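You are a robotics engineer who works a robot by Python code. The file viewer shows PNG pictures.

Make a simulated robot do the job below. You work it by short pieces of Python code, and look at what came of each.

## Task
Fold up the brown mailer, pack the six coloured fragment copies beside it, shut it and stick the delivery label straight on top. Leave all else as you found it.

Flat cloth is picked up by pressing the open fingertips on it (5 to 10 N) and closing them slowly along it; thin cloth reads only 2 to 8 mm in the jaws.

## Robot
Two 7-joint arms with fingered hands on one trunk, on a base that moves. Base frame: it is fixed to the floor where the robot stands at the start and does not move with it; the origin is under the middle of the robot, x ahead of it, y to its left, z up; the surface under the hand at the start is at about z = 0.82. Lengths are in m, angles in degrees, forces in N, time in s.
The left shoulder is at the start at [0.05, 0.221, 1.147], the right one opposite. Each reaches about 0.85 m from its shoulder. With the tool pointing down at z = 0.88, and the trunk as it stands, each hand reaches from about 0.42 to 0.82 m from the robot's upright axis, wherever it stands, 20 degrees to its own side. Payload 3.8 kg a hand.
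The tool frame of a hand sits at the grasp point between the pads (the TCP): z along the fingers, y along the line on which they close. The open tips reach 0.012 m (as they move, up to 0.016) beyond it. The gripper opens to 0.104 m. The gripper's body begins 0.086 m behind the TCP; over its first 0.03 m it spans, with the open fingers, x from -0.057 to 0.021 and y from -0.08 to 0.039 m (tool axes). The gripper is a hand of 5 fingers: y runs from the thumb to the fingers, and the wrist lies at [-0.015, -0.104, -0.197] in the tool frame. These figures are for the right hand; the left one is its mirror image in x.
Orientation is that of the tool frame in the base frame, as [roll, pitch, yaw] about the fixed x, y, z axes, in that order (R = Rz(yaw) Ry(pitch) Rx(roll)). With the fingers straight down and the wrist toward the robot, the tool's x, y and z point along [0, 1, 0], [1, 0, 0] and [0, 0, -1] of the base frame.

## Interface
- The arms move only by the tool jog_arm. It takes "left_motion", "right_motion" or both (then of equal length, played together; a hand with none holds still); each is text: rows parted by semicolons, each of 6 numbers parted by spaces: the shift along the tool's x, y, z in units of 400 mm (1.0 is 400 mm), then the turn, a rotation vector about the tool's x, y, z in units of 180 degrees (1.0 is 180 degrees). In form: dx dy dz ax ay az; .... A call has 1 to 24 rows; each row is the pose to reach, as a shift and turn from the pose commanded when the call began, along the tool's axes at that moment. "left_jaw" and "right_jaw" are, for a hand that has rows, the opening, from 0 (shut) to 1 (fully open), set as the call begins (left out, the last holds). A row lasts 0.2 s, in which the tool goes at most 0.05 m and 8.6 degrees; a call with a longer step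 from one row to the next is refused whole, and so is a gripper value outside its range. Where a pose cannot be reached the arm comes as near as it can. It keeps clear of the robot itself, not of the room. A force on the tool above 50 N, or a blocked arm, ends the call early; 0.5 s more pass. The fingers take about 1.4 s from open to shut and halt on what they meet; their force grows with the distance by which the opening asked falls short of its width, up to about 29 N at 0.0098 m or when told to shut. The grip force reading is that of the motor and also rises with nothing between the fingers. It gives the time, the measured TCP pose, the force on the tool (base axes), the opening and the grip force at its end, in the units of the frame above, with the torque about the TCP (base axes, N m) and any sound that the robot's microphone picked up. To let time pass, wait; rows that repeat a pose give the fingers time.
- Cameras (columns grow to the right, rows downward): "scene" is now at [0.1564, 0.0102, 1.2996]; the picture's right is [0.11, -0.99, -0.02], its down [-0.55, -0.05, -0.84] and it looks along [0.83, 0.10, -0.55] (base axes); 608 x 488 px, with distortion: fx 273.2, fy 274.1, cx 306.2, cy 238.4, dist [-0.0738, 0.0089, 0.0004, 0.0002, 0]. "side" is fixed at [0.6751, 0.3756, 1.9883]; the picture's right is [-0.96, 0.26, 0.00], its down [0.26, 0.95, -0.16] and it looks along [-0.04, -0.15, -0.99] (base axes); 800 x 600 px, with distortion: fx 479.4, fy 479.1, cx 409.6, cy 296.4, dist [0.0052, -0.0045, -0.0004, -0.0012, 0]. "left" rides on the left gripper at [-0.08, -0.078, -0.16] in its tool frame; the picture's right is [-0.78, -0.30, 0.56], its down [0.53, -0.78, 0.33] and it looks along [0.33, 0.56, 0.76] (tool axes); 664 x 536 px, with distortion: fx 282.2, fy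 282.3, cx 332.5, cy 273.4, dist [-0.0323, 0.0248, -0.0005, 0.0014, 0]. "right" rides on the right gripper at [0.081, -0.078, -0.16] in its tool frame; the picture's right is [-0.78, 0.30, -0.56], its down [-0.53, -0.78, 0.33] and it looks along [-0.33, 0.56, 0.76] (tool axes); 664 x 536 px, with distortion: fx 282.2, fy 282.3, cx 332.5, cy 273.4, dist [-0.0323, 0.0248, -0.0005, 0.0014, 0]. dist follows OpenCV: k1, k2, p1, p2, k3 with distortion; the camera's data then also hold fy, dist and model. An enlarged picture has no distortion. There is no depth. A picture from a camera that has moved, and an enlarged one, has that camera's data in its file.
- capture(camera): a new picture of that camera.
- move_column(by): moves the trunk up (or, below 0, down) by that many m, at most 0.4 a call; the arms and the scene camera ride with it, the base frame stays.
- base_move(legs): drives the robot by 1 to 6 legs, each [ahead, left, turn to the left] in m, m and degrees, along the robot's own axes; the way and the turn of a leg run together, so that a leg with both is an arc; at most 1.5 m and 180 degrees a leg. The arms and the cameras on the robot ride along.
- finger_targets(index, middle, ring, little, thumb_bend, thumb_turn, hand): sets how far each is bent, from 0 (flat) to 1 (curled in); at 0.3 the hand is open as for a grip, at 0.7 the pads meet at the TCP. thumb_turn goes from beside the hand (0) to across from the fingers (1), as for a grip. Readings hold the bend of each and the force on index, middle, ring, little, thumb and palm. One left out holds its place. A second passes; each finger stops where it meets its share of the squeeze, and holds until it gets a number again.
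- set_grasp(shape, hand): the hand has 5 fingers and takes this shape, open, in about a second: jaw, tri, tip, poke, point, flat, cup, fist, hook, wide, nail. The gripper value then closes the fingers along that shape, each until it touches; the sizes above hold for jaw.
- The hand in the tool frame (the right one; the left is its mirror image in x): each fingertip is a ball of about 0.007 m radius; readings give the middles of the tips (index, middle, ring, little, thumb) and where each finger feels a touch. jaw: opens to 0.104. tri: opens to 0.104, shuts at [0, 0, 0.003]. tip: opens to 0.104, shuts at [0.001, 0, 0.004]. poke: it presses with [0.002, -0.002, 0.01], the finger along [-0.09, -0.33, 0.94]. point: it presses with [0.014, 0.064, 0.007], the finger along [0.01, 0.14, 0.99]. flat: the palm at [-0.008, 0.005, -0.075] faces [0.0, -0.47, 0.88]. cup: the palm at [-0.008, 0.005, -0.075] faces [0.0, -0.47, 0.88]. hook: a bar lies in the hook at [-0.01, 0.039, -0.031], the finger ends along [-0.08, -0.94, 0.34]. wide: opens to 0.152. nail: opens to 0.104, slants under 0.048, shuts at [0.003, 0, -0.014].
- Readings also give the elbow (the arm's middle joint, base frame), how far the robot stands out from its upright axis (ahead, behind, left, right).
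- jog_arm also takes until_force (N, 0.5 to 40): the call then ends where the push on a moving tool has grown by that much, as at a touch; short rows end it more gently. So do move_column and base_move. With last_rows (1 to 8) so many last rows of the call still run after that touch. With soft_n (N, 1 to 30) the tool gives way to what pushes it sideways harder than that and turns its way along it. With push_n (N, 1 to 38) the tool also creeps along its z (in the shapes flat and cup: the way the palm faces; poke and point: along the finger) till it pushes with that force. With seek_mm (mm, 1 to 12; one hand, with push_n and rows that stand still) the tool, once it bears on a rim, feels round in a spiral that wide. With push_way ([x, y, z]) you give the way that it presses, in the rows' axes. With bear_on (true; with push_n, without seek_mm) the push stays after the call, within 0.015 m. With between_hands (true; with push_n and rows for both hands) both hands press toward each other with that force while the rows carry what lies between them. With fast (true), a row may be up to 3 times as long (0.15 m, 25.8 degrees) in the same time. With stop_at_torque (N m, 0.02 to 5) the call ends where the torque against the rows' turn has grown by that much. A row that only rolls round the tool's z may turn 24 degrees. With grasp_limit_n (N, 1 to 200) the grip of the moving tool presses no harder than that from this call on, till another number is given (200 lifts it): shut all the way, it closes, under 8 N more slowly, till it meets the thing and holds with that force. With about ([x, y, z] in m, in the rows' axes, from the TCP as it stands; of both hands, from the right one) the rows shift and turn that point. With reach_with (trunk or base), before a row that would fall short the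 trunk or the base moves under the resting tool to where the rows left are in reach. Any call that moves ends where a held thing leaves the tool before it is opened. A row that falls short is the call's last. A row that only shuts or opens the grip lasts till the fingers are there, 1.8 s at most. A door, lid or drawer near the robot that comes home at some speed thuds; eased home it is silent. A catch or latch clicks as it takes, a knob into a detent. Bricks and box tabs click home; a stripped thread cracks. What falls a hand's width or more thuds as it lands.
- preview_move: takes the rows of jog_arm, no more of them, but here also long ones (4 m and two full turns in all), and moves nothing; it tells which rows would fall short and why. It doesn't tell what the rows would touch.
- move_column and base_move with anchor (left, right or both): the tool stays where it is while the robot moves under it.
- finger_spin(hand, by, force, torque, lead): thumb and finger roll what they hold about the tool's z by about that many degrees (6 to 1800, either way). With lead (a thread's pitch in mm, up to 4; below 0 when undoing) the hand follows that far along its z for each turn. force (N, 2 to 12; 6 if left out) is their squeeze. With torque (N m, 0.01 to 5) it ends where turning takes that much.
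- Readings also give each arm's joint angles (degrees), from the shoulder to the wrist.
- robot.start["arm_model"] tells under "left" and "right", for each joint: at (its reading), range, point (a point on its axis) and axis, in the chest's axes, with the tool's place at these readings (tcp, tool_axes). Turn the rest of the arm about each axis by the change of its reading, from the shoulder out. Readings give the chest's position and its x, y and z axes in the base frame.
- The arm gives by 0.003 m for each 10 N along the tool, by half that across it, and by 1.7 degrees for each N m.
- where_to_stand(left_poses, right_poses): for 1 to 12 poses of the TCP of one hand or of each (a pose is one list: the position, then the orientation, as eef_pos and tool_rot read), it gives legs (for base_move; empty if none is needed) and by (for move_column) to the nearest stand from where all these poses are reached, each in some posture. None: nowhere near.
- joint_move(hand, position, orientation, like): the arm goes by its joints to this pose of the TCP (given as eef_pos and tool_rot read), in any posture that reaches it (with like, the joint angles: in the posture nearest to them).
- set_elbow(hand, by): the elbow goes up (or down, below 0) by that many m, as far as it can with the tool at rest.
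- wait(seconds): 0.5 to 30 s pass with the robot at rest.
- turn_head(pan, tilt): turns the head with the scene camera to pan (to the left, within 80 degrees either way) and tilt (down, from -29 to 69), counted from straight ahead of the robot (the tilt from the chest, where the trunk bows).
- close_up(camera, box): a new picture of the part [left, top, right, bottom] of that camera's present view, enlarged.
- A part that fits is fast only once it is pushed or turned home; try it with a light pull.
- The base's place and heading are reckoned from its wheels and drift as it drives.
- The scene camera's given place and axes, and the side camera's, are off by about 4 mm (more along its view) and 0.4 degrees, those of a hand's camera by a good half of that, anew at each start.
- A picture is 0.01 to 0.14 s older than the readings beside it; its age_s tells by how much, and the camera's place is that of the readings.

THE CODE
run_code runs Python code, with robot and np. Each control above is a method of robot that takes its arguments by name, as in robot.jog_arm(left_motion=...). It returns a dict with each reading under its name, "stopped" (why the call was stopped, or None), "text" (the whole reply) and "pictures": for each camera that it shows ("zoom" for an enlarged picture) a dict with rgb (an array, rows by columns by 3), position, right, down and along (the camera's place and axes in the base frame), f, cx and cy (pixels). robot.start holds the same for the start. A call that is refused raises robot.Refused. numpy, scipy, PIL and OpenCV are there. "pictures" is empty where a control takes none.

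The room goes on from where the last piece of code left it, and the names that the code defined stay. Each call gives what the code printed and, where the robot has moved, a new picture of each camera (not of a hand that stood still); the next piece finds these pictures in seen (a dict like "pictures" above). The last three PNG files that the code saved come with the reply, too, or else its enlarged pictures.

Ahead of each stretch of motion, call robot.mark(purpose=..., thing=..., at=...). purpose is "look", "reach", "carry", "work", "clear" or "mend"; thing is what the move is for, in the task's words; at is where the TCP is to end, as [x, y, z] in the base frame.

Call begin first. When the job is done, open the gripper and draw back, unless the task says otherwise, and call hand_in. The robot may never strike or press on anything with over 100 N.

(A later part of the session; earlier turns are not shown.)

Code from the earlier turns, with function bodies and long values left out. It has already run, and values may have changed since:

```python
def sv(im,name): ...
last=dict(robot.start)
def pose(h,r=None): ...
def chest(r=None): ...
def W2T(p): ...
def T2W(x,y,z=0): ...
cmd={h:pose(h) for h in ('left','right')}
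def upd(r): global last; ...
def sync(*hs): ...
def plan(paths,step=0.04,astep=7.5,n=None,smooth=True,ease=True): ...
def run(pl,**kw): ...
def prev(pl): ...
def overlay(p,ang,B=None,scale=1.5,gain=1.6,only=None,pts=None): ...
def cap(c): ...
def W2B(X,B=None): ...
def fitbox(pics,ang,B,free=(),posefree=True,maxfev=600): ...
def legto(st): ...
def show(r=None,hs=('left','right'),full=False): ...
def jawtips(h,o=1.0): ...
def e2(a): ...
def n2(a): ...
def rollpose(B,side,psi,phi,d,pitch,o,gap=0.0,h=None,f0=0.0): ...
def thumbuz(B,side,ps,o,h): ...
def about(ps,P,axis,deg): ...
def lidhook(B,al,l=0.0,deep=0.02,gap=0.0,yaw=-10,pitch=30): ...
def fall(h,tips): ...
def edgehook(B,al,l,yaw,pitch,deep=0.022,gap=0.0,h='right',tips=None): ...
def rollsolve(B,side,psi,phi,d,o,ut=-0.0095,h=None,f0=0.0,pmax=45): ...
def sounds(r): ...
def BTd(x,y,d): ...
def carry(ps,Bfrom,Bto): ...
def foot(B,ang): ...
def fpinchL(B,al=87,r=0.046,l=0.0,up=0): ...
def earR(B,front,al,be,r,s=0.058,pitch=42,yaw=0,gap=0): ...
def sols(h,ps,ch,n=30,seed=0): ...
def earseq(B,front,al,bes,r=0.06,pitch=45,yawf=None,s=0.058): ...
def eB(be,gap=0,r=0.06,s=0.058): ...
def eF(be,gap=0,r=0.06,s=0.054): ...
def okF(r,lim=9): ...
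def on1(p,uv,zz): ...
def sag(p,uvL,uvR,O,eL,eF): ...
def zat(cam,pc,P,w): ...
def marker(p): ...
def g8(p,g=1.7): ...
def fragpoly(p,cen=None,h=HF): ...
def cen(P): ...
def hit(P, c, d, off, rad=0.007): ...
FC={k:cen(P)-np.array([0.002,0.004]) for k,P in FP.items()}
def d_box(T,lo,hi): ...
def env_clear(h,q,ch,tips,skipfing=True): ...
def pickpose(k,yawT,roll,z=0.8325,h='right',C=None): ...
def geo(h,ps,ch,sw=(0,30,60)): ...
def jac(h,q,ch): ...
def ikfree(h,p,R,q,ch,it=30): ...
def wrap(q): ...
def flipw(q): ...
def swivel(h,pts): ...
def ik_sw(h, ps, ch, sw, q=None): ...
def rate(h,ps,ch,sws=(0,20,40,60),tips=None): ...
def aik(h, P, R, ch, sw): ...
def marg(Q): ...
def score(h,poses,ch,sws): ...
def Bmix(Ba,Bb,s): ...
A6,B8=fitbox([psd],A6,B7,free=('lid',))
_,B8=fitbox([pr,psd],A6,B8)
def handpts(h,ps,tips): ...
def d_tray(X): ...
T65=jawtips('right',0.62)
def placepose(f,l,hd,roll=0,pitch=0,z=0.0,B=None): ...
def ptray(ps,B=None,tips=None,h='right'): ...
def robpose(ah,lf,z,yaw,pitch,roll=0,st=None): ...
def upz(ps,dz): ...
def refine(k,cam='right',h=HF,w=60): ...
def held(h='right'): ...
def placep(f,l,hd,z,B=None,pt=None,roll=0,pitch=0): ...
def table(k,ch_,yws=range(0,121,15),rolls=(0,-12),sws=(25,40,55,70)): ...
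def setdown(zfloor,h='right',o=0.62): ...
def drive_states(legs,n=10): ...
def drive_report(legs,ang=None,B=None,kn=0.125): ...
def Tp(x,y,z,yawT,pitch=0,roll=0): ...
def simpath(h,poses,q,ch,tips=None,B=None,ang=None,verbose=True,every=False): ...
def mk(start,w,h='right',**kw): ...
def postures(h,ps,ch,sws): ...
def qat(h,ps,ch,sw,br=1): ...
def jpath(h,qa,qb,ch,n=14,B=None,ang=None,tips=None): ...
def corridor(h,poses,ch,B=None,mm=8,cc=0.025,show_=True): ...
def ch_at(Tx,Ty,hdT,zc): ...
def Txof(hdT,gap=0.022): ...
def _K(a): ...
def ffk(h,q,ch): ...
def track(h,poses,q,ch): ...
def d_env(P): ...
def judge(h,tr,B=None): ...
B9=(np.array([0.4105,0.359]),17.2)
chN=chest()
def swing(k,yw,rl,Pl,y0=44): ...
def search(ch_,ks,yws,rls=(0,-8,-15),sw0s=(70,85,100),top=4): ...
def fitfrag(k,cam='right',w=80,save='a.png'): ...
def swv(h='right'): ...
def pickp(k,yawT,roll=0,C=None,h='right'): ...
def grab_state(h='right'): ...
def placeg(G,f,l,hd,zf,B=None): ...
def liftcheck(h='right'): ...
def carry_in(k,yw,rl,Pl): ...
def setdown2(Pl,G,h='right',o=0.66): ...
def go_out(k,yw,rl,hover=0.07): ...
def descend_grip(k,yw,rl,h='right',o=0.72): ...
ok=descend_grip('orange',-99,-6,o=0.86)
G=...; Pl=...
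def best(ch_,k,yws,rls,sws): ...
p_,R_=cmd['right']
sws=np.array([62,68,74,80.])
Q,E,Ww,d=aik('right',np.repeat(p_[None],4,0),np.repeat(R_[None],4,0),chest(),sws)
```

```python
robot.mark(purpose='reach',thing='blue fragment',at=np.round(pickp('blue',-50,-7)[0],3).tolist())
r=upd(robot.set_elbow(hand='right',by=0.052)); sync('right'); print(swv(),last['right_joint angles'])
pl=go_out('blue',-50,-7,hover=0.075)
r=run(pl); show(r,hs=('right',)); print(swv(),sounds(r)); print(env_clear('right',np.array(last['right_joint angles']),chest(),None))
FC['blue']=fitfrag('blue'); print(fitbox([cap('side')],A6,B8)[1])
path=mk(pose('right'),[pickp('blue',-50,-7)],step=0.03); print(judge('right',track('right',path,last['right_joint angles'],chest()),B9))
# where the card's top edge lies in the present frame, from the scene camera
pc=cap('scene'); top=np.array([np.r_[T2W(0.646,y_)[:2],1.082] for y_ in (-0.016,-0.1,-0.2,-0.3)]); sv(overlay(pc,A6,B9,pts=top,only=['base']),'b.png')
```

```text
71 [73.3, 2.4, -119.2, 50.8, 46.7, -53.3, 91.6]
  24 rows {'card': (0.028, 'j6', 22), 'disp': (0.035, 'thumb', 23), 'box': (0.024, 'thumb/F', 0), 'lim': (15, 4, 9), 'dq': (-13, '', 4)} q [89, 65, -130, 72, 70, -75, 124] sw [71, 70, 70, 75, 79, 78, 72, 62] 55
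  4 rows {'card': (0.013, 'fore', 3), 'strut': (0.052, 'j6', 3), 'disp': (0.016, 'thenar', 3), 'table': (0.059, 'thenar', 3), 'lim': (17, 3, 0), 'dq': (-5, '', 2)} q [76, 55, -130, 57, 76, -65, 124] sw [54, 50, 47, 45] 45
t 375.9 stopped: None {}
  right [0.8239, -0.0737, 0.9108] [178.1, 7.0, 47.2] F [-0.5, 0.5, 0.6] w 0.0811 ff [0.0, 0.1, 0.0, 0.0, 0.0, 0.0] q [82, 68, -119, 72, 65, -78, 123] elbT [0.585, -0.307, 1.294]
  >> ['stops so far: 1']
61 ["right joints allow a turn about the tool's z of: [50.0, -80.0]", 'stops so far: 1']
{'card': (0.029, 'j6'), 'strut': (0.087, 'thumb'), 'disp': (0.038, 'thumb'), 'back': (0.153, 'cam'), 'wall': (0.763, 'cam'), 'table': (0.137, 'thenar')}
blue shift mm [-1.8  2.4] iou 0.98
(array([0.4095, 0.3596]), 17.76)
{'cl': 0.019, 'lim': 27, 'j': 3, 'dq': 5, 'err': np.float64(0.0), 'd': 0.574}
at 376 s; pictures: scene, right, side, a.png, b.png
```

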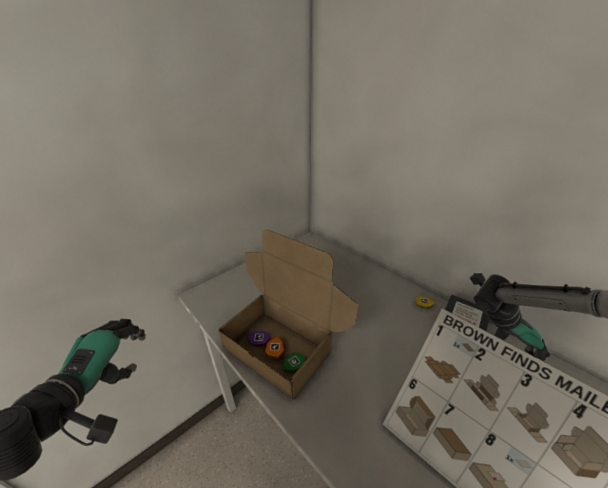

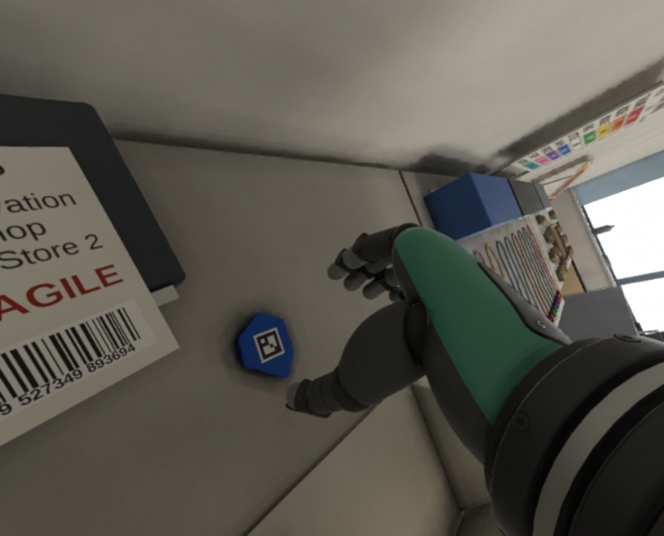

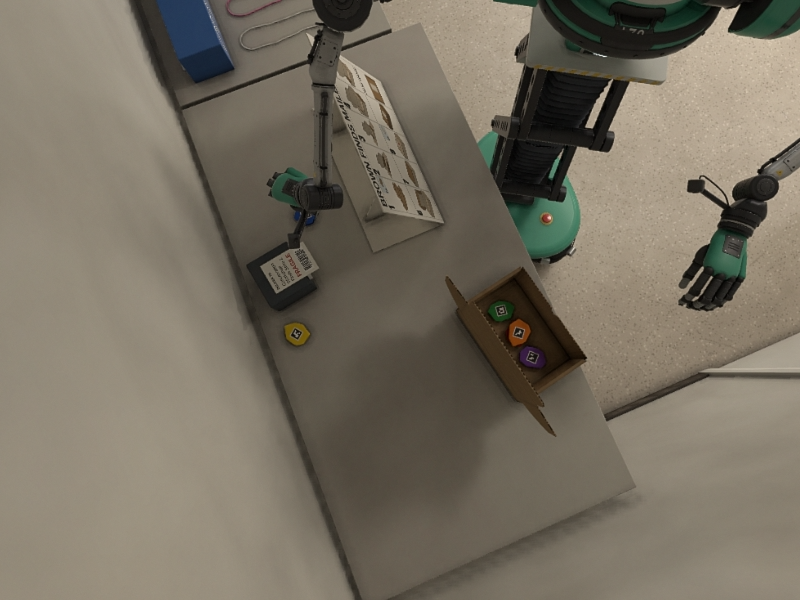

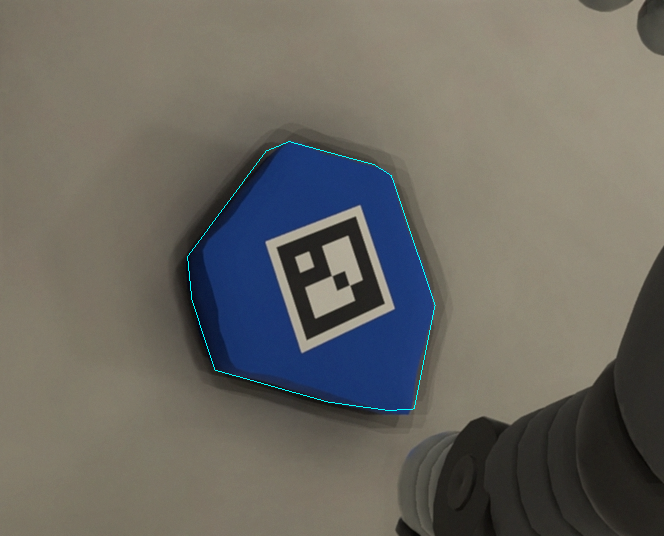

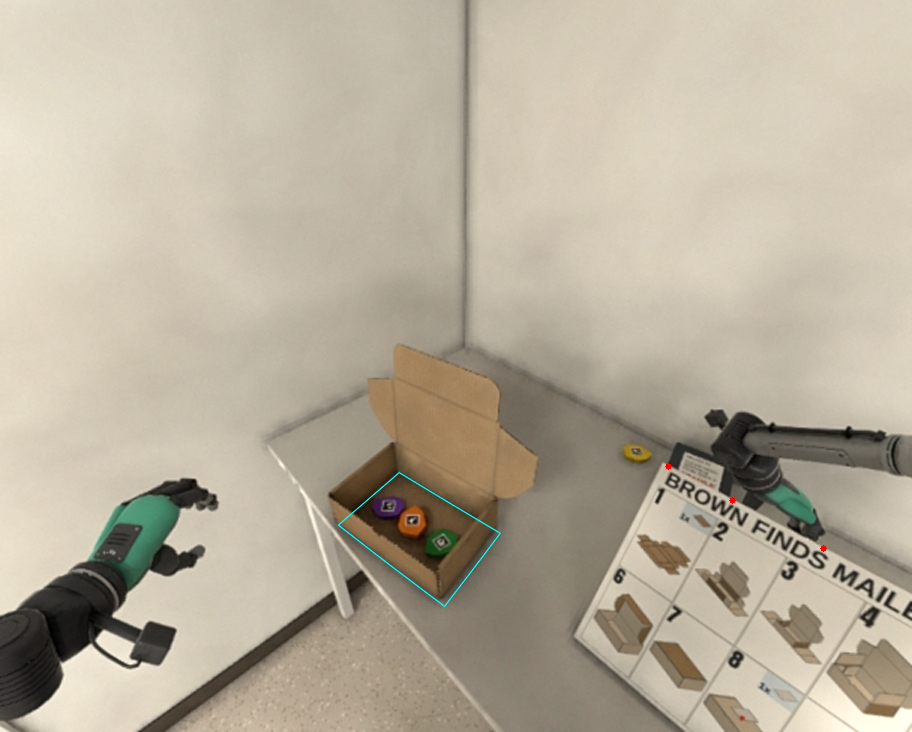

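```python
res=[]
for yw in (-45,-50,-55,-60,-65):
    for rl in (-7,-10):
        path=mk(pose('right'),[pickp('blue',yw,rl)],step=0.02,astep=4); j=judge('right',track('right',path,last['right_joint angles'],chest()),B9)
        hc=min((d_env(P_)-Rr).min() for P_,Rr,_ in (handpts('right',p,jawtips('right',0.68)) for p in path)); print(yw,rl,j['cl'],j['d'],round(hc,3))
ok=descend_grip('blue',-52,-9,o=0.68)
if ok:
    G=grab_state(); print(G['pt'],G['zc']); Pl=placeg(G,-0.005,-0.065,33,0.0143); print(ptray(Pl,B9))
    robot.mark(purpose='carry',thing='blue fragment',at=np.round(Pl[0],3).tolist())
    if liftcheck(): r=carry_in('blue',-52,-9,Pl)
sv(overlay(cap('right'),A6,B9,gain=2.2,only=['base']),'a.png')
```

```text
-45 -7 0.016 0.566 0.035
-45 -10 0.018 0.574 0.031
-50 -7 0.019 0.574 0.031
-50 -10 0.018 0.583 0.027
-55 -7 0.02 0.582 0.027
-55 -10 0.018 0.591 0.024
-60 -7 0.02 0.59 0.024
-60 -10 0.018 0.6 0.02
-65 -7 0.02 0.599 0.02
-65 -10 0.018 0.608 0.017
  5 rows {'card': (0.01, 'fore', 4), 'strut': (0.057, 'j6', 4), 'disp': (0.013, 'thenar', 4), 'table': (0.06, 'thenar', 4), 'lim': (28, 3, 0), 'dq': (-5, '', 1)} q [69, 54, -119, 52, 73, -70, 121] sw [60, 58, 55, 53, 52] 52
t 377.3 stopped: None {}
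  right [0.8232, -0.0701, 0.838] [178.2, 9.3, 45.0] F [0.1, 0.1, 0.2] w 0.0726 ff [0.0, 0.0, 0.0, 0.1, 0.1, 0.1] q [69, 55, -117, 52, 72, -71, 120] elbT [0.578, -0.251, 1.246]
  >> ['stops so far: 1']
[0.8346 0.8369 0.8442 0.859  0.834 ] 54
dz -0.0047 dpitch -0.5 [-0.0004 -0.0005]
t 379.6 stopped: None {}
  right [0.8233, -0.0698, 0.8332] [178.6, 9.1, 45.0] F [0.3, -0.1, 1.3] w 0.0416 ff [9.0, 3.7, 0.0, 0.0, 11.7, 0.1] q [68, 54, -116, 52, 72, -70, 120] elbT [0.573, -0.252, 1.245]
  >> ['stops so far: 1']
  touch right 0 [ 0.843  -0.0831  0.0086] 9.0
  touch right 1 [ 0.8318 -0.0908  0.0114] 3.7
  touch right 4 [ 0.8032 -0.0504  0.0093] 11.7
["right joints allow a turn about the tool's z of: [20.0, -80.0]", 'stops so far: 1']
[ 0.      -0.00345  0.0035 ] 0.00966185320063484
(np.float64(0.01805806791675774), np.str_('thenar'))
t 380.9 stopped: None {}
  right [0.8239, -0.0712, 0.8638] [178.6, 9.1, 45.0] F [0.4, 0.2, -0.9] w 0.0407 ff [7.9, 4.2, 0.1, 0.0, 11.7, 0.1] q [76, 59, -120, 60, 72, -74, 121] elbT [0.584, -0.265, 1.265]
  >> ['stops so far: 1']
holds True
  25 rows {'card': (0.037, 'j6', 1), 'disp': (0.032, 'thumb', 0), 'box': (0.024, 'thumb/iR', 24), 'lim': (15, 4, 14), 'dq': (-10, '', 20)} q [77, 15, -117, 73, 41, -65, 98] sw [57, 70, 76, 81, 81, 79, 75, 75, 74] 74
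t 387.1 stopped: None {}
  right [0.4251, 0.2964, 0.8666] [178.7, 8.9, 140.2] F [-0.6, -0.1, -1.1] w 0.0407 ff [7.8, 4.3, 0.0, 0.1, 11.2, 0.1] q [76, 16, -116, 73, 39, -65, 97] elbT [0.486, -0.071, 1.243]
  >> ['stops so far: 1']
75 ["right joints allow a turn about the tool's z of: [60.0, -50.0]", 'stops so far: 1']
  touch right 0 [ 0.0121 -0.0486  0.041 ] 7.8
  touch right 1 [ 0.0174 -0.0595  0.0447] 4.3
  touch right 4 [-0.0283 -0.0792  0.0432] 11.2
at 387 s; pictures: scene, right, side, a.png
```

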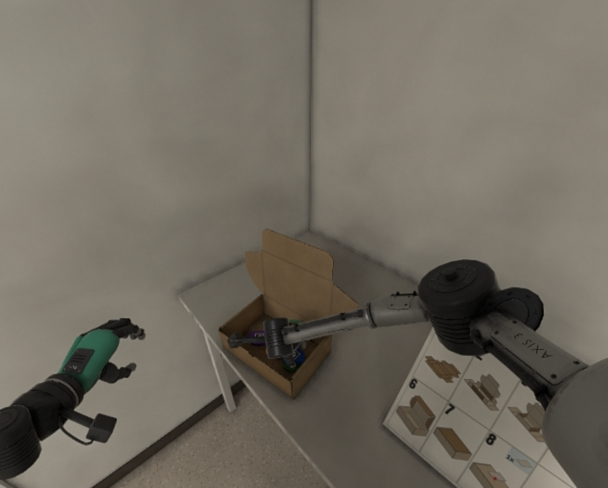

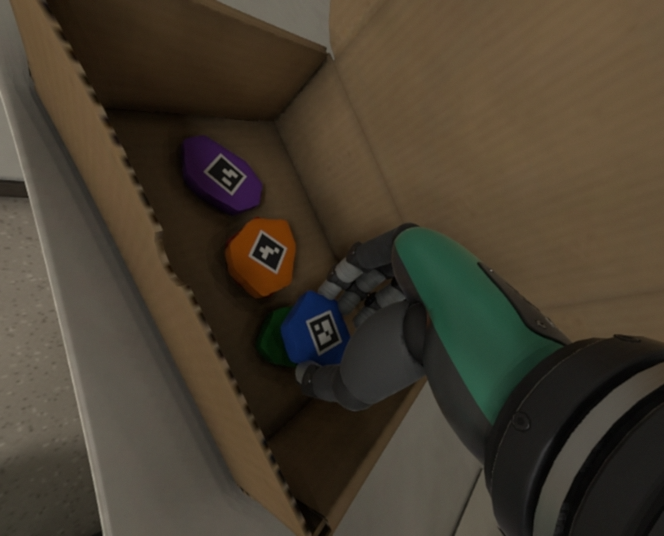

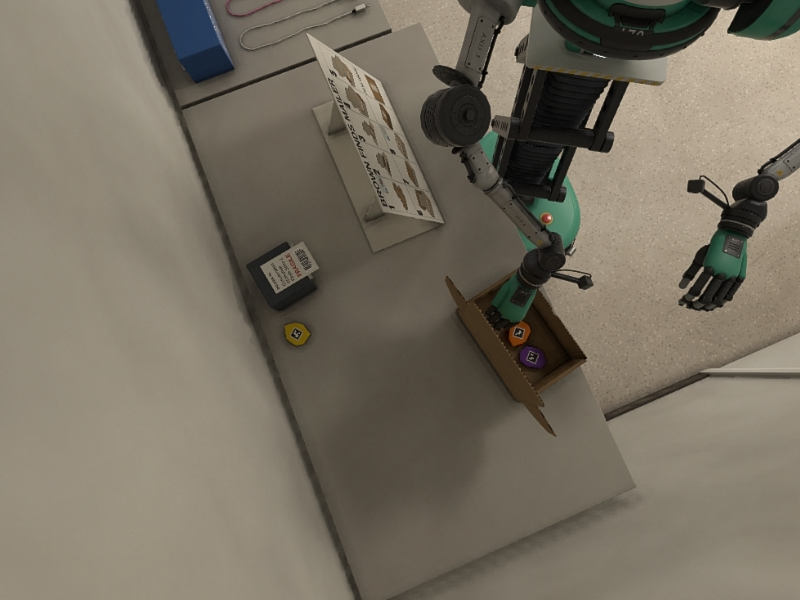

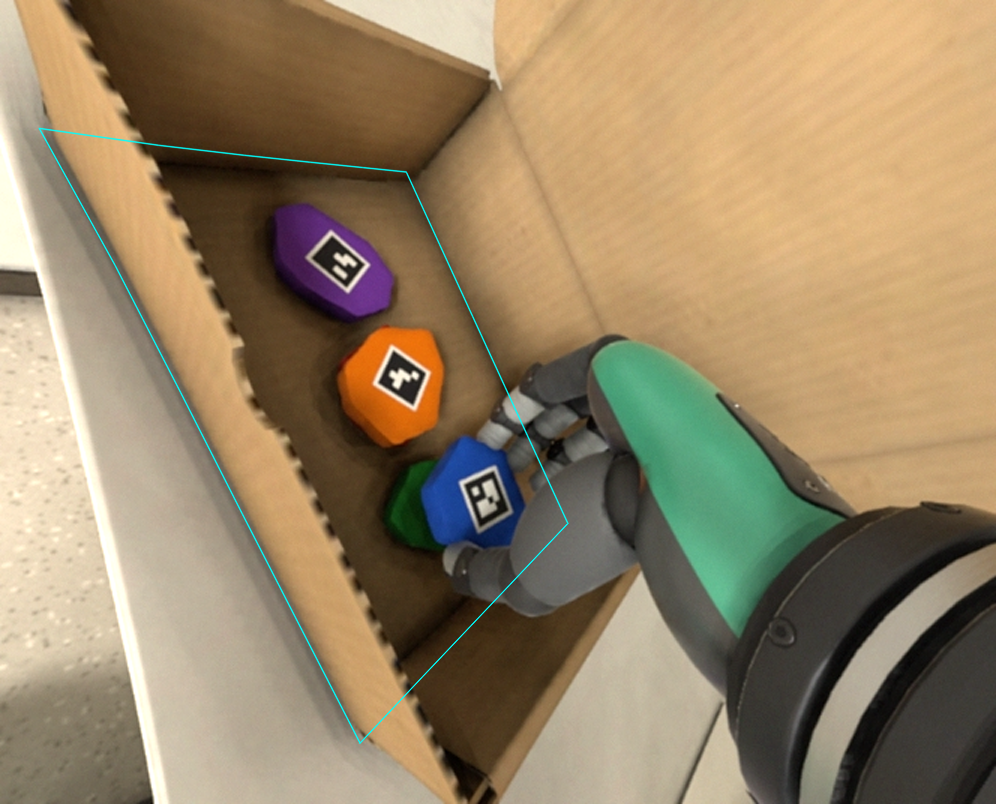

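```python
r=setdown2(Pl,G,o=0.62)
qn=np.array(last['right_joint angles']); x,y,hd=last['robot x, y, heading']; stN=((x,y),hd)
def arcY(yw,rl,Pl,ycross=0.40,pit=22):
    Pk=pickp('yellow',yw,rl)
    return [upz(Pl,0.11),Tp(0.44,ycross,1.10,48,pit*0.6,rl),Tp(0.54,ycross+0.01,1.195,45,pit,rl),Tp(0.69,ycross-0.05,1.16,38,pit*0.8,rl),Tp(0.83,0.2,1.03,0.5*(yw+35),6,rl),upz(Pk,0.075),Pk]
for st in ((0.095,0.05,68,1.325),(0.095,0.09,68,1.325),(0.095,0.07,75,1.325)):
    ch_=ch_at(*st); stY=(T2W(*st[:2])[:2],st[2]+7.2); print(st)
    for yw,rl in ((20,-9),(5,-7),(-15,-5)):
      for yc in (0.36,0.44):
        Pl_=placep(-0.004,0.066,33,0.014,pt=np.zeros(3),roll=rl,B=B9); w=arcY(yw,rl,Pl_,yc)
        pre=carry(w[2],stY,stN); tr0=track('right',mk(cmd['right'],[upz(cmd['right'],0.11),pre],step=0.04),qn,chest()); j0=judge('right',tr0,B9)
        out=mk(w[2],w[3:],step=0.04); tr1=track('right',out,tr0[-1][0],ch_); back=mk(w[-1],w[::-1][1:]+[Pl_],step=0.04); tr2=track('right',back,tr1[-1][0],ch_)
        hc=min((np.minimum(d_env(P_),d_tray(W2B(P_,B9)))-Rr).min() for P_,Rr,_ in (handpts('right',p,T65) for p in back[3:-5]))
        f=lambda j:(j['cl'],j['lim'],j['j'],j['dq'],j['d']); print('  ',yw,rl,yc,'pre',np.round(W2T(pre[0]),2),f(j0),'out',f(judge('right',tr1,B9)),'back',f(judge('right',tr2,B9)),'hand %.3f'%hc,np.round(tr1[-1][0]).astype(int).tolist())
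```

```text
t 388.0 stopped: None {}
  right [0.4275, 0.2997, 0.8483] [178.6, 9.5, 140.2] F [0.9, -0.3, 1.0] w 0.0407 ff [8.0, 4.6, 0.0, 0.0, 11.3, 0.1] q [73, 13, -116, 68, 38, -63, 96] elbT [0.477, -0.071, 1.23]
  >> ['stops so far: 1']
t 389.9 stopped: None {}
  right [0.4256, 0.297, 0.8496] [178.6, 9.4, 140.2] F [-0.3, 0.3, 0.0] w 0.0662 ff [0.0, 0.1, 0.0, 0.0, 0.0, 0.1] q [73, 14, -116, 69, 38, -64, 97] elbT [0.479, -0.069, 1.227]
  >> ['stops so far: 1']
["right joints allow a turn about the tool's z of: [50.0, -50.0]", 'stops so far: 1']
(0.095, 0.05, 68, 1.325)
   20 -9 0.36 pre [0.6  0.07 1.2 ] (0.106, 9, 4, 7, 0.534) out (0.066, 3, 3, 11, 0.602) back (0.064, 0, 3, 13, 0.593) hand 0.019 [69, 64, -142, 41, 89, -8, 58]
   20 -9 0.44 pre [0.61 0.14 1.2 ] (0.106, 26, 4, 6, 0.534) out (0.065, 5, 3, 11, 0.602) back (0.064, 2, 3, 13, 0.593) hand 0.011 [68, 64, -140, 41, 88, -8, 58]
   5 -7 0.36 pre [0.6  0.07 1.2 ] (0.106, 9, 4, 7, 0.534) out (0.072, 7, 3, 11, 0.605) back (0.06, 4, 3, 12, 0.596) hand 0.018 [67, 62, -137, 38, 86, -19, 72]
   5 -7 0.44 pre [0.61 0.14 1.2 ] (0.106, 25, 4, 6, 0.534) out (0.071, 9, 3, 10, 0.605) back (0.06, 7, 3, 12, 0.596) hand 0.010 [67, 62, -135, 38, 85, -19, 72]
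   -15 -5 0.36 pre [0.6  0.07 1.2 ] (0.106, 9, 4, 8, 0.534) out (0.081, 9, 4, 11, 0.617) back (0.058, 4, 4, 12, 0.608) hand 0.018 [61, 56, -129, 27, 93, -33, 78]
   -15 -5 0.44 pre [0.61 0.14 1.2 ] (0.106, 25, 4, 6, 0.534) out (0.08, 15, 3, 11, 0.617) back (0.057, 11, 3, 12, 0.608) hand 0.009 [61, 56, -127, 27, 92, -33, 78]
(0.095, 0.09, 68, 1.325)
   20 -9 0.36 pre [0.59 0.03 1.2 ] (0.107, 2, 4, 9, 0.534) out (0.081, -7, 3, 14, 0.597) back (0.057, -8, 3, 17, 0.588) hand 0.019 [73, 66, -154, 44, 77, -2, 76]
   20 -9 0.44 pre [0.6  0.11 1.2 ] (0.107, 17, 4, 6, 0.534) out (0.08, -6, 3, 13, 0.597) back (0.057, -6, 3, 16, 0.588) hand 0.011 [73, 66, -153, 44, 78, -2, 74]
   5 -7 0.36 pre [0.59 0.03 1.2 ] (0.107, 1, 4, 9, 0.534) out (0.087, -1, 3, 13, 0.599) back (0.054, -4, 3, 15, 0.59) hand 0.018 [72, 65, -147, 43, 84, -13, 78]
   5 -7 0.44 pre [0.6  0.11 1.2 ] (0.107, 17, 4, 7, 0.534) out (0.086, 0, 3, 12, 0.599) back (0.054, -1, 3, 14, 0.59) hand 0.010 [71, 66, -145, 43, 83, -14, 77]
   -15 -5 0.36 pre [0.59 0.03 1.2 ] (0.107, 1, 4, 9, 0.534) out (0.097, 2, 4, 12, 0.609) back (0.052, -3, 4, 14, 0.599) hand 0.018 [66, 61, -139, 36, 93, -28, 84]
   -15 -5 0.44 pre [0.6  0.11 1.2 ] (0.107, 17, 4, 7, 0.534) out (0.096, 7, 3, 12, 0.609) back (0.051, 3, 3, 13, 0.599) hand 0.009 [65, 62, -137, 36, 91, -29, 84]
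(0.095, 0.07, 75, 1.325)
   20 -9 0.36 pre [ 0.62 -0.02  1.2 ] (0.107, 0, 4, 9, 0.534) out (0.084, -18, 3, 37, 0.591) back (0.085, -84, 3, 50, 0.581) hand 0.019 [68, 75, -145, 48, 46, -4, 103]
   20 -9 0.44 pre [0.64 0.06 1.2 ] (0.107, 16, 4, 7, 0.534) out (0.084, -13, 3, 33, 0.591) back (0.049, -20, 3, 40, 0.581) hand 0.011 [67, 75, -144, 48, 47, -4, 101]
   5 -7 0.36 pre [ 0.62 -0.02  1.2 ] (0.107, 0, 4, 9, 0.534) out (0.093, -20, 3, 24, 0.592) back (0.087, -78, 3, 36, 0.583) hand 0.018 [77, 68, -165, 47, 82, -8, 93]
   5 -7 0.44 pre [0.64 0.06 1.2 ] (0.107, 15, 4, 7, 0.534) out (0.097, -18, 3, 20, 0.592) back (0.051, -24, 3, 28, 0.583) hand 0.010 [76, 69, -163, 47, 82, -9, 92]
   -15 -5 0.36 pre [ 0.62 -0.02  1.2 ] (0.107, 0, 4, 10, 0.534) out (0.1, -14, 3, 20, 0.602) back (0.052, -17, 3, 29, 0.592) hand 0.018 [70, 66, -153, 41, 99, -24, 89]
   -15 -5 0.44 pre [0.64 0.06 1.2 ] (0.107, 15, 4, 7, 0.534) out (0.102, -8, 3, 18, 0.602) back (0.052, -13, 3, 23, 0.592) hand 0.009 [70, 67, -151, 41, 98, -24, 89]
at 390 s; pictures: scene, right, side
```

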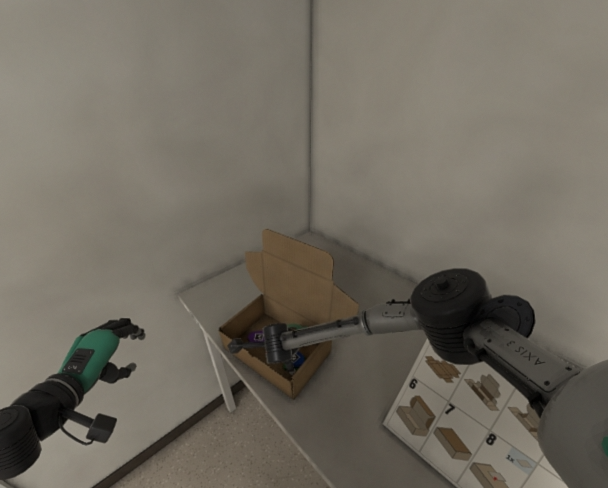

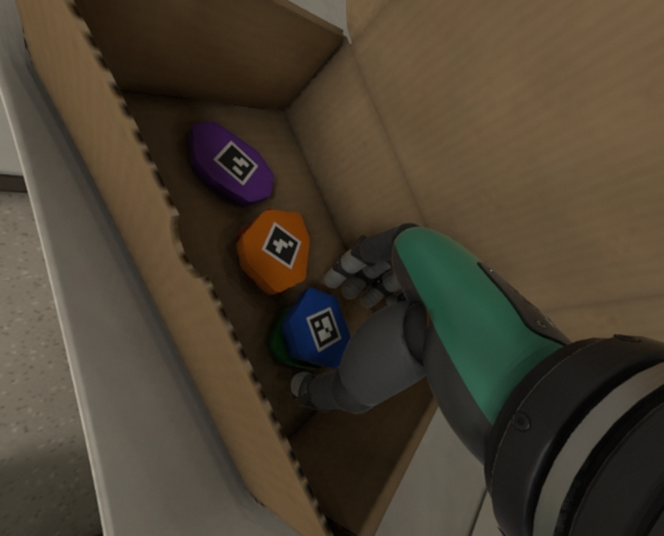

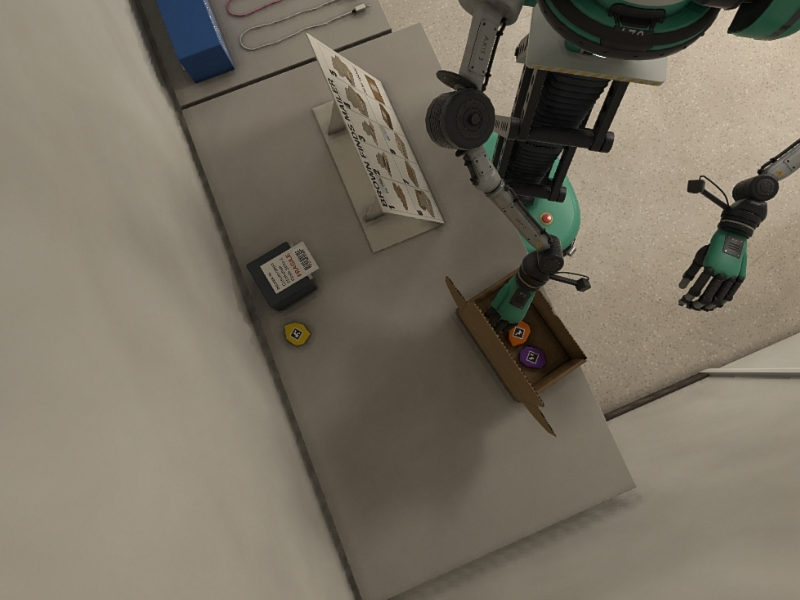

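```python
def arcY(yw,rl,Pl,ycross=0.40,pit=22):
    Pk=pickp('yellow',yw,rl)
    return [upz(Pl,0.11),Tp(0.415,ycross-0.01,1.07,48,pit*0.5,rl),Tp(0.45,ycross+0.01,1.16,47,pit*0.8,rl),Tp(0.55,ycross+0.02,1.20,45,pit,rl),Tp(0.69,ycross-0.05,1.16,38,pit*0.8,rl),Tp(0.83,0.2,1.03,0.5*(yw+35),6,rl),upz(Pk,0.075),Pk]
res=[]
for zc in (1.325,1.28):
  for hdT,Ty in ((62,0.06),(62,0.10),(68,0.04),(68,0.08)):
    ch_=ch_at(0.097,Ty,hdT,zc)
    for yw,rl in ((25,-9),(8,-7)):
        Pl_=placep(-0.004,0.066,33,0.014,pt=np.zeros(3),roll=rl,B=B9); w=arcY(yw,rl,Pl_,0.41); out=mk(w[3],w[4:],step=0.045); back=mk(w[-1],w[::-1][1:]+[Pl_],step=0.045)
        hc=min((np.minimum(d_env(P_),d_tray(W2B(P_,B9)))-Rr).min() for P_,Rr,_ in (handpts('right',p,T65) for p in back[3:-5]))
        for sw0 in (85,100):
            tr1=track('right',out,qat('right',w[3],ch_,sw0,0),ch_); tr2=track('right',back,tr1[-1][0],ch_); j=judge('right',tr1+tr2,B9)
            res.append((round(min(j['cl'],j['lim']*0.002,0.63-j['d'],0.06-0.001*j['dq']),3),zc,hdT,Ty,yw,rl,sw0,(j['cl'],j['lim'],j['j'],j['dq'],j['d']),'hand %.3f'%hc))
for r_ in sorted(res,key=lambda x:-x[0])[:12]: print(r_)
for r_ in sorted([r_ for r_ in res if r_[1]>1.3],key=lambda x:-x[0])[:5]: print(r_)
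```

```text
(0.032, 1.28, 62, 0.06, 25, -9, 85, (0.039, 16, 4, 9, 0.585), 'hand 0.030')
(0.032, 1.28, 62, 0.06, 8, -7, 85, (0.038, 16, 4, 9, 0.587), 'hand 0.029')
(0.03, 1.28, 68, 0.04, 8, -7, 85, (0.034, 15, 4, 8, 0.58), 'hand 0.029')
(0.028, 1.325, 68, 0.04, 25, -9, 85, (0.053, 15, 3, 12, 0.602), 'hand 0.030')
(0.028, 1.28, 68, 0.04, 25, -9, 85, (0.036, 14, 3, 9, 0.578), 'hand 0.030')
(0.026, 1.325, 68, 0.04, 8, -7, 85, (0.05, 18, 4, 10, 0.604), 'hand 0.029')
(0.022, 1.325, 68, 0.04, 8, -7, 100, (0.048, 11, 6, 10, 0.604), 'hand 0.029')
(0.02, 1.325, 62, 0.06, 25, -9, 85, (0.044, 19, 4, 11, 0.61), 'hand 0.030')
(0.02, 1.325, 62, 0.06, 25, -9, 100, (0.033, 11, 6, 10, 0.61), 'hand 0.030')
(0.02, 1.325, 62, 0.1, 25, -9, 85, (0.047, 10, 4, 14, 0.605), 'hand 0.030')
(0.02, 1.325, 68, 0.04, 25, -9, 100, (0.044, 10, 6, 10, 0.602), 'hand 0.030')
(0.018, 1.325, 62, 0.06, 8, -7, 85, (0.052, 18, 4, 11, 0.612), 'hand 0.029')
(0.028, 1.325, 68, 0.04, 25, -9, 85, (0.053, 15, 3, 12, 0.602), 'hand 0.030')
(0.026, 1.325, 68, 0.04, 8, -7, 85, (0.05, 18, 4, 10, 0.604), 'hand 0.029')
(0.022, 1.325, 68, 0.04, 8, -7, 100, (0.048, 11, 6, 10, 0.604), 'hand 0.029')
(0.02, 1.325, 62, 0.06, 25, -9, 85, (0.044, 19, 4, 11, 0.61), 'hand 0.030')
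(0.02, 1.325, 62, 0.06, 25, -9, 100, (0.033, 11, 6, 10, 0.61), 'hand 0.030')
at 390 s; pictures: none, as the robot has not moved
```

```python
stY=(T2W(0.097,0.04)[:2],68+7.2)
pre=carry(Tp(0.72,0.30,1.19,36,16,-9),stY,stN); print(W2T(pre[0]))
pl=plan({'right':[upz(cmd['right'],0.10),Tp(0.45,0.19,1.05,42,8,-9),Tp(0.57,0.085,1.16,35,14,-9),pre]},step=0.043)
simpath('right',pl['right'],qn,chest(),B=B9,tips=T65); pv=prev(pl); assert pv.startswith('every row'),pv
robot.mark(purpose='reach',thing='yellow fragment',at=np.round(pickp('yellow',22,-9)[0],3).tolist())
r=run(pl); show(r,hs=('right',)); print(swv(),sounds(r)); leg=legto(stY); print(leg); drive_report([leg],B=B9,kn=0.105)
```

```text
[ 0.76137063 -0.02384905  1.19      ]
  16 rows {'box': (0.023, 'thumb/iR', 0), 'lim': (15, 4, 10), 'dq': (-10, '', 4)} q [116, 89, -111, 116, 42, -73, 61] sw [76, 76, 77, 77, 79, 82, 87, 91] 92
t 393.7 stopped: None {}
  right [0.7575, 0.0696, 1.1899] [164.1, 8.8, 123.3] F [0.3, 0.0, 0.3] w 0.0662 ff [0.0, 0.1, 0.0, 0.0, 0.0, 0.0] q [108, 90, -102, 117, 42, -73, 61] elbT [0.56, -0.408, 1.33]
  >> ['stops so far: 1']
92 ["right joints allow a turn about the tool's z of: [120.0, -210.0]", 'stops so far: 1']
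[0.18728705504060122, 0.10190037859098092, 9.900000000000006]
[ 0.104 -0.152] 59 scissor 0.064 {'left': ('table', 0.323, 'thenar', (0.226, 'f0', 'F')), 'right': ('card', 0.115, 'thumb', (0.226, 'cam', 'tuck'))}
[ 0.105 -0.13 ] 60 scissor 0.064 {'left': ('wall', 0.304, 'f3', (0.232, 'f0', 'F')), 'right': ('card', 0.119, 'thumb', (0.207, 'cam', 'tuck'))}
[ 0.105 -0.109] 61 scissor 0.064 {'left': ('wall', 0.282, 'f3', (0.241, 'f0', 'F')), 'right': ('card', 0.13, 'thumb', (0.189, 'cam', 'tuck'))}
[ 0.105 -0.088] 62 scissor 0.064 {'left': ('wall', 0.261, 'f3', (0.251, 'f0', 'F')), 'right': ('card', 0.147, 'thumb', (0.175, 'cam', 'tuck'))}
[ 0.105 -0.066] 63 scissor 0.065 {'left': ('wall', 0.24, 'f3', (0.264, 'f0', 'F')), 'right': ('card', 0.166, 'elbow', (0.163, 'cam', 'tuck'))}
[ 0.104 -0.045] 64 scissor 0.067 {'left': ('wall', 0.219, 'f3', (0.278, 'f0', 'F')), 'right': ('card', 0.165, 'elbow', (0.155, 'cam', 'tuck'))}
[ 0.103 -0.024] 65 scissor 0.069 {'left': ('wall', 0.198, 'f3', (0.294, 'f0', 'F')), 'right': ('card', 0.164, 'elbow', (0.14, 'thumb', 'tuck'))}
[ 0.101 -0.002] 66 scissor 0.071 {'left': ('wall', 0.178, 'f3', (0.311, 'f0', 'F')), 'right': ('card', 0.164, 'elbow', (0.129, 'thumb', 'tuck'))}
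[0.099 0.019] 67 scissor 0.074 {'left': ('wall', 0.157, 'f3', (0.327, 'thumb', 'F')), 'right': ('card', 0.164, 'elbow', (0.123, 'thumb', 'tuck'))}
[0.097 0.04 ] 68 scissor 0.077 {'left': ('wall', 0.137, 'f3', (0.345, 'thumb', 'F')), 'right': ('card', 0.164, 'elbow', (0.122, 'thumb', 'tuck'))}
at 394 s; pictures: scene, right, side
```

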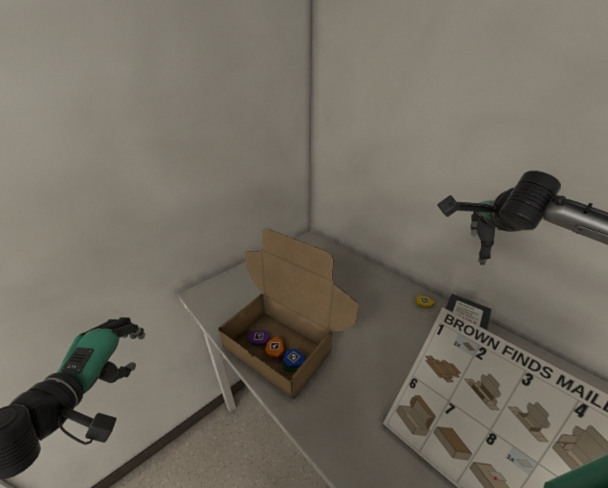

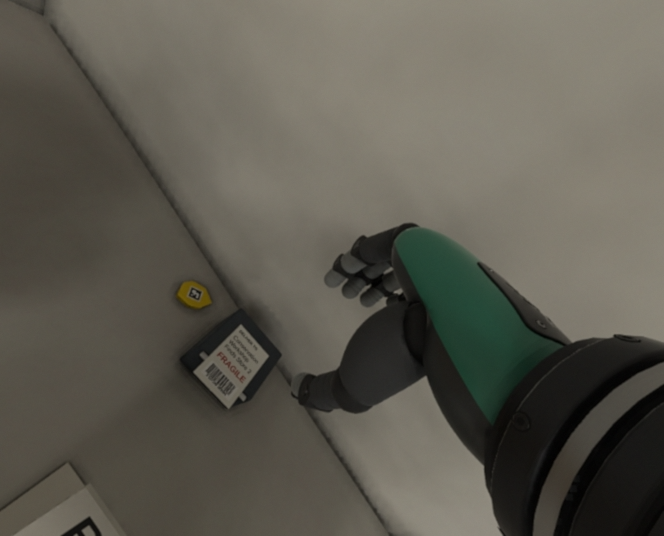

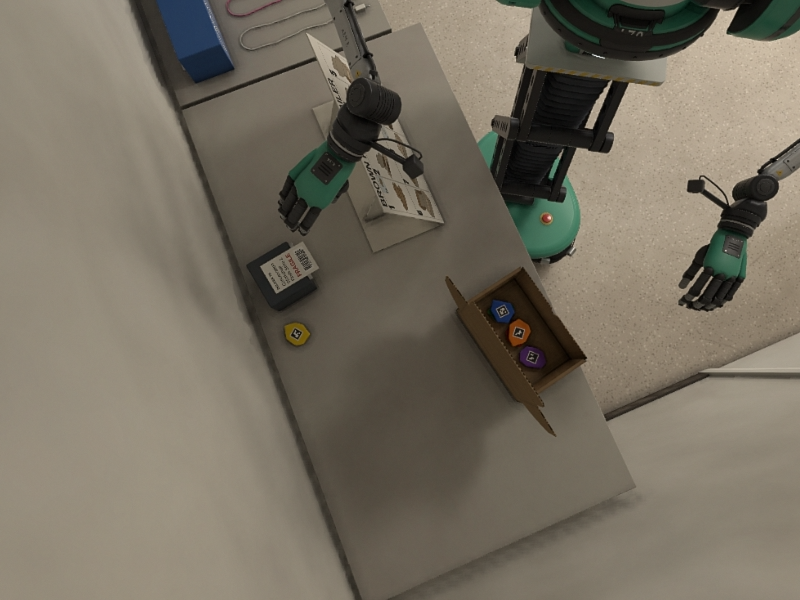

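```python
stY=(T2W(0.095,0.045)[:2],68+7.2); leg=legto(stY)
r=upd(robot.base_move(legs=[leg])); sync(); show(r); print(sounds(r)); x,y,hd=r['robot x, y, heading']; print(W2T(np.array([x,y,0])),hd-7.2,r['chest position'])
pr,psc=cap('right'),cap('scene'); print(fitbox([psc],A6,B9)[1])
Cn=fitfrag('yellow',w=50)
```

```text
t 395.9 stopped: None {}
  left [-0.0181, 0.5772, 1.0412] [142.1, 0.0, 150.2] F [-0.3, -0.9, 1.2] w 0.0421 ff [0.1, 0.0, 0.0, 0.0, 0.0, 0.0] q [1, 74, -31, 124, -28, -27, 94] elbT [-0.352, 0.269, 1.234]
  right [0.6765, 0.3857, 1.1894] [164.0, 8.7, 132.9] F [0.3, -1.3, -1.2] w 0.0662 ff [0.0, 0.0, 0.1, 0.0, 0.0, 0.0] q [108, 90, -103, 117, 42, -73, 61] elbT [0.584, -0.111, 1.327]
  >> ['stops so far: 1']
['stops so far: 1']
[0.09434349 0.03989017 0.        ] 67.8 [0.0817, 0.0275, 1.3253]
(array([0.4099, 0.3686]), 17.68)
yellow shift mm [ 2.2 -2.5] iou 0.97
at 396 s; pictures: scene, right, left, side, a.png
```

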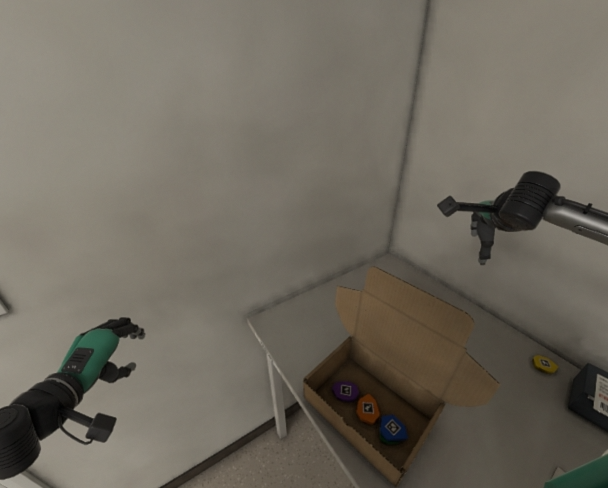

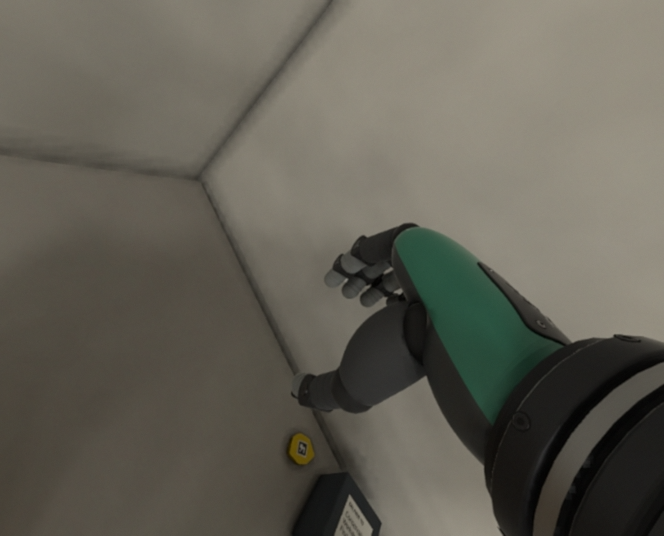

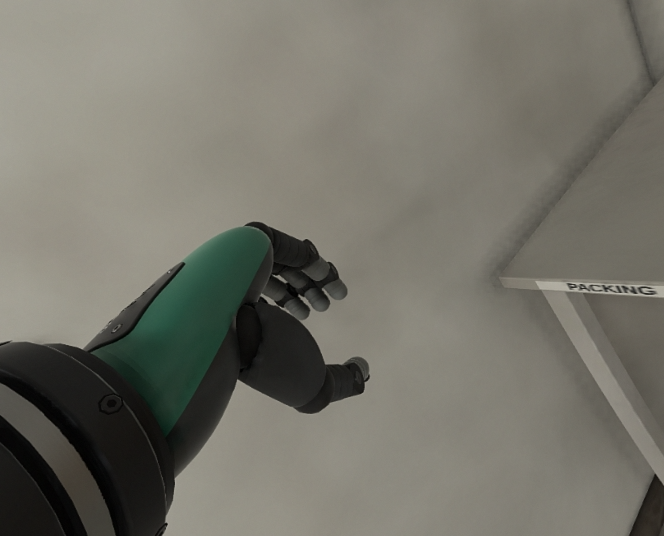

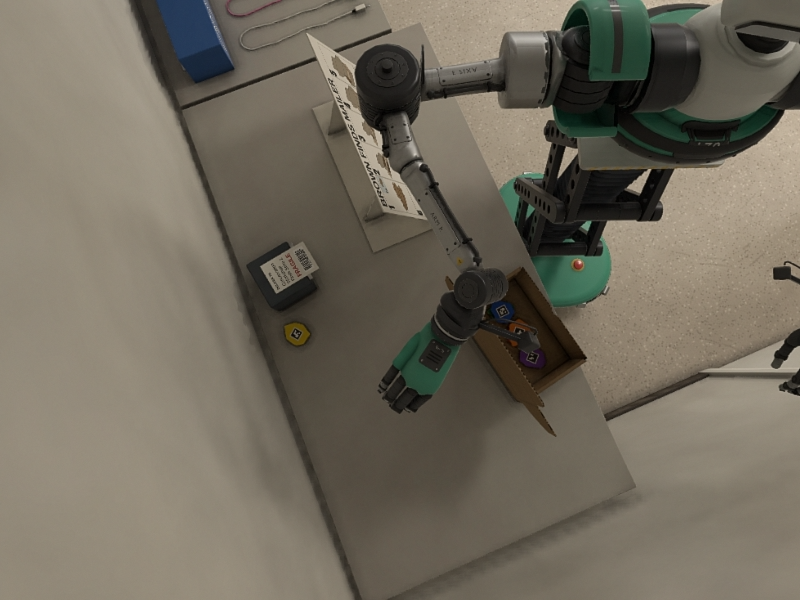

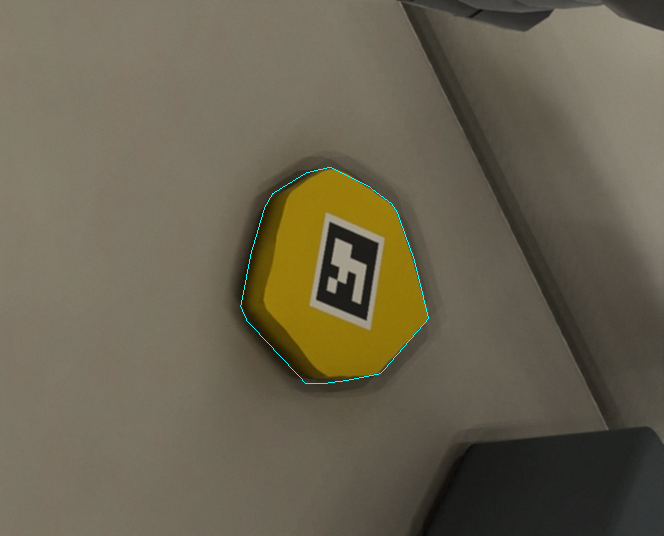

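```python
sync(); FC['yellow']=np.array(Cn)
Pk=pickp('yellow',22,-9)
pl=plan({'right':[Tp(0.83,0.2,1.03,28,6,-9),upz(Pk,0.075)]})
q=simpath('right',pl['right']+[upz(Pk,0.05),upz(Pk,0.025),Pk],np.array(last['right_joint angles']),chest(),B=B9,tips=jawtips('right',0.65))
print(prev({'right':pl['right']+[upz(Pk,0.05),upz(Pk,0.025),Pk]}))
p=cap('side'); sv(g8(p,1.0),'a.png'); p=cap('right'); sv(g8(p,1.0),'b.png'); p=cap('scene'); sv(g8(p,1.0),'c.png')
```

```text
15 rows {'card': (0.045, 'fore', 14), 'disp': (0.045, 'palm2', 14), 'back': (0.014, 'f2', 11), 'table': (0.058, 'thenar', 14), 'lim': (16, 3, 13), 'dq': (-14, '', 14)} q [62, 65, -128, 38, 94, -10, 43] sw [92, 90, 88, 86, 83, 80, 77, 73, 67, 61, 53, 49, 42, 35, 30] 30
every row is in reach
right fingertips at the last pose, as now bent (base frame): [[0.944, 0.234, 0.831], [0.952, 0.219, 0.833], [0.96, 0.206, 0.84], [0.969, 0.195, 0.854], [0.877, 0.19, 0.83]]
at 396 s; pictures: scene, side, a.png, b.png, c.png
```

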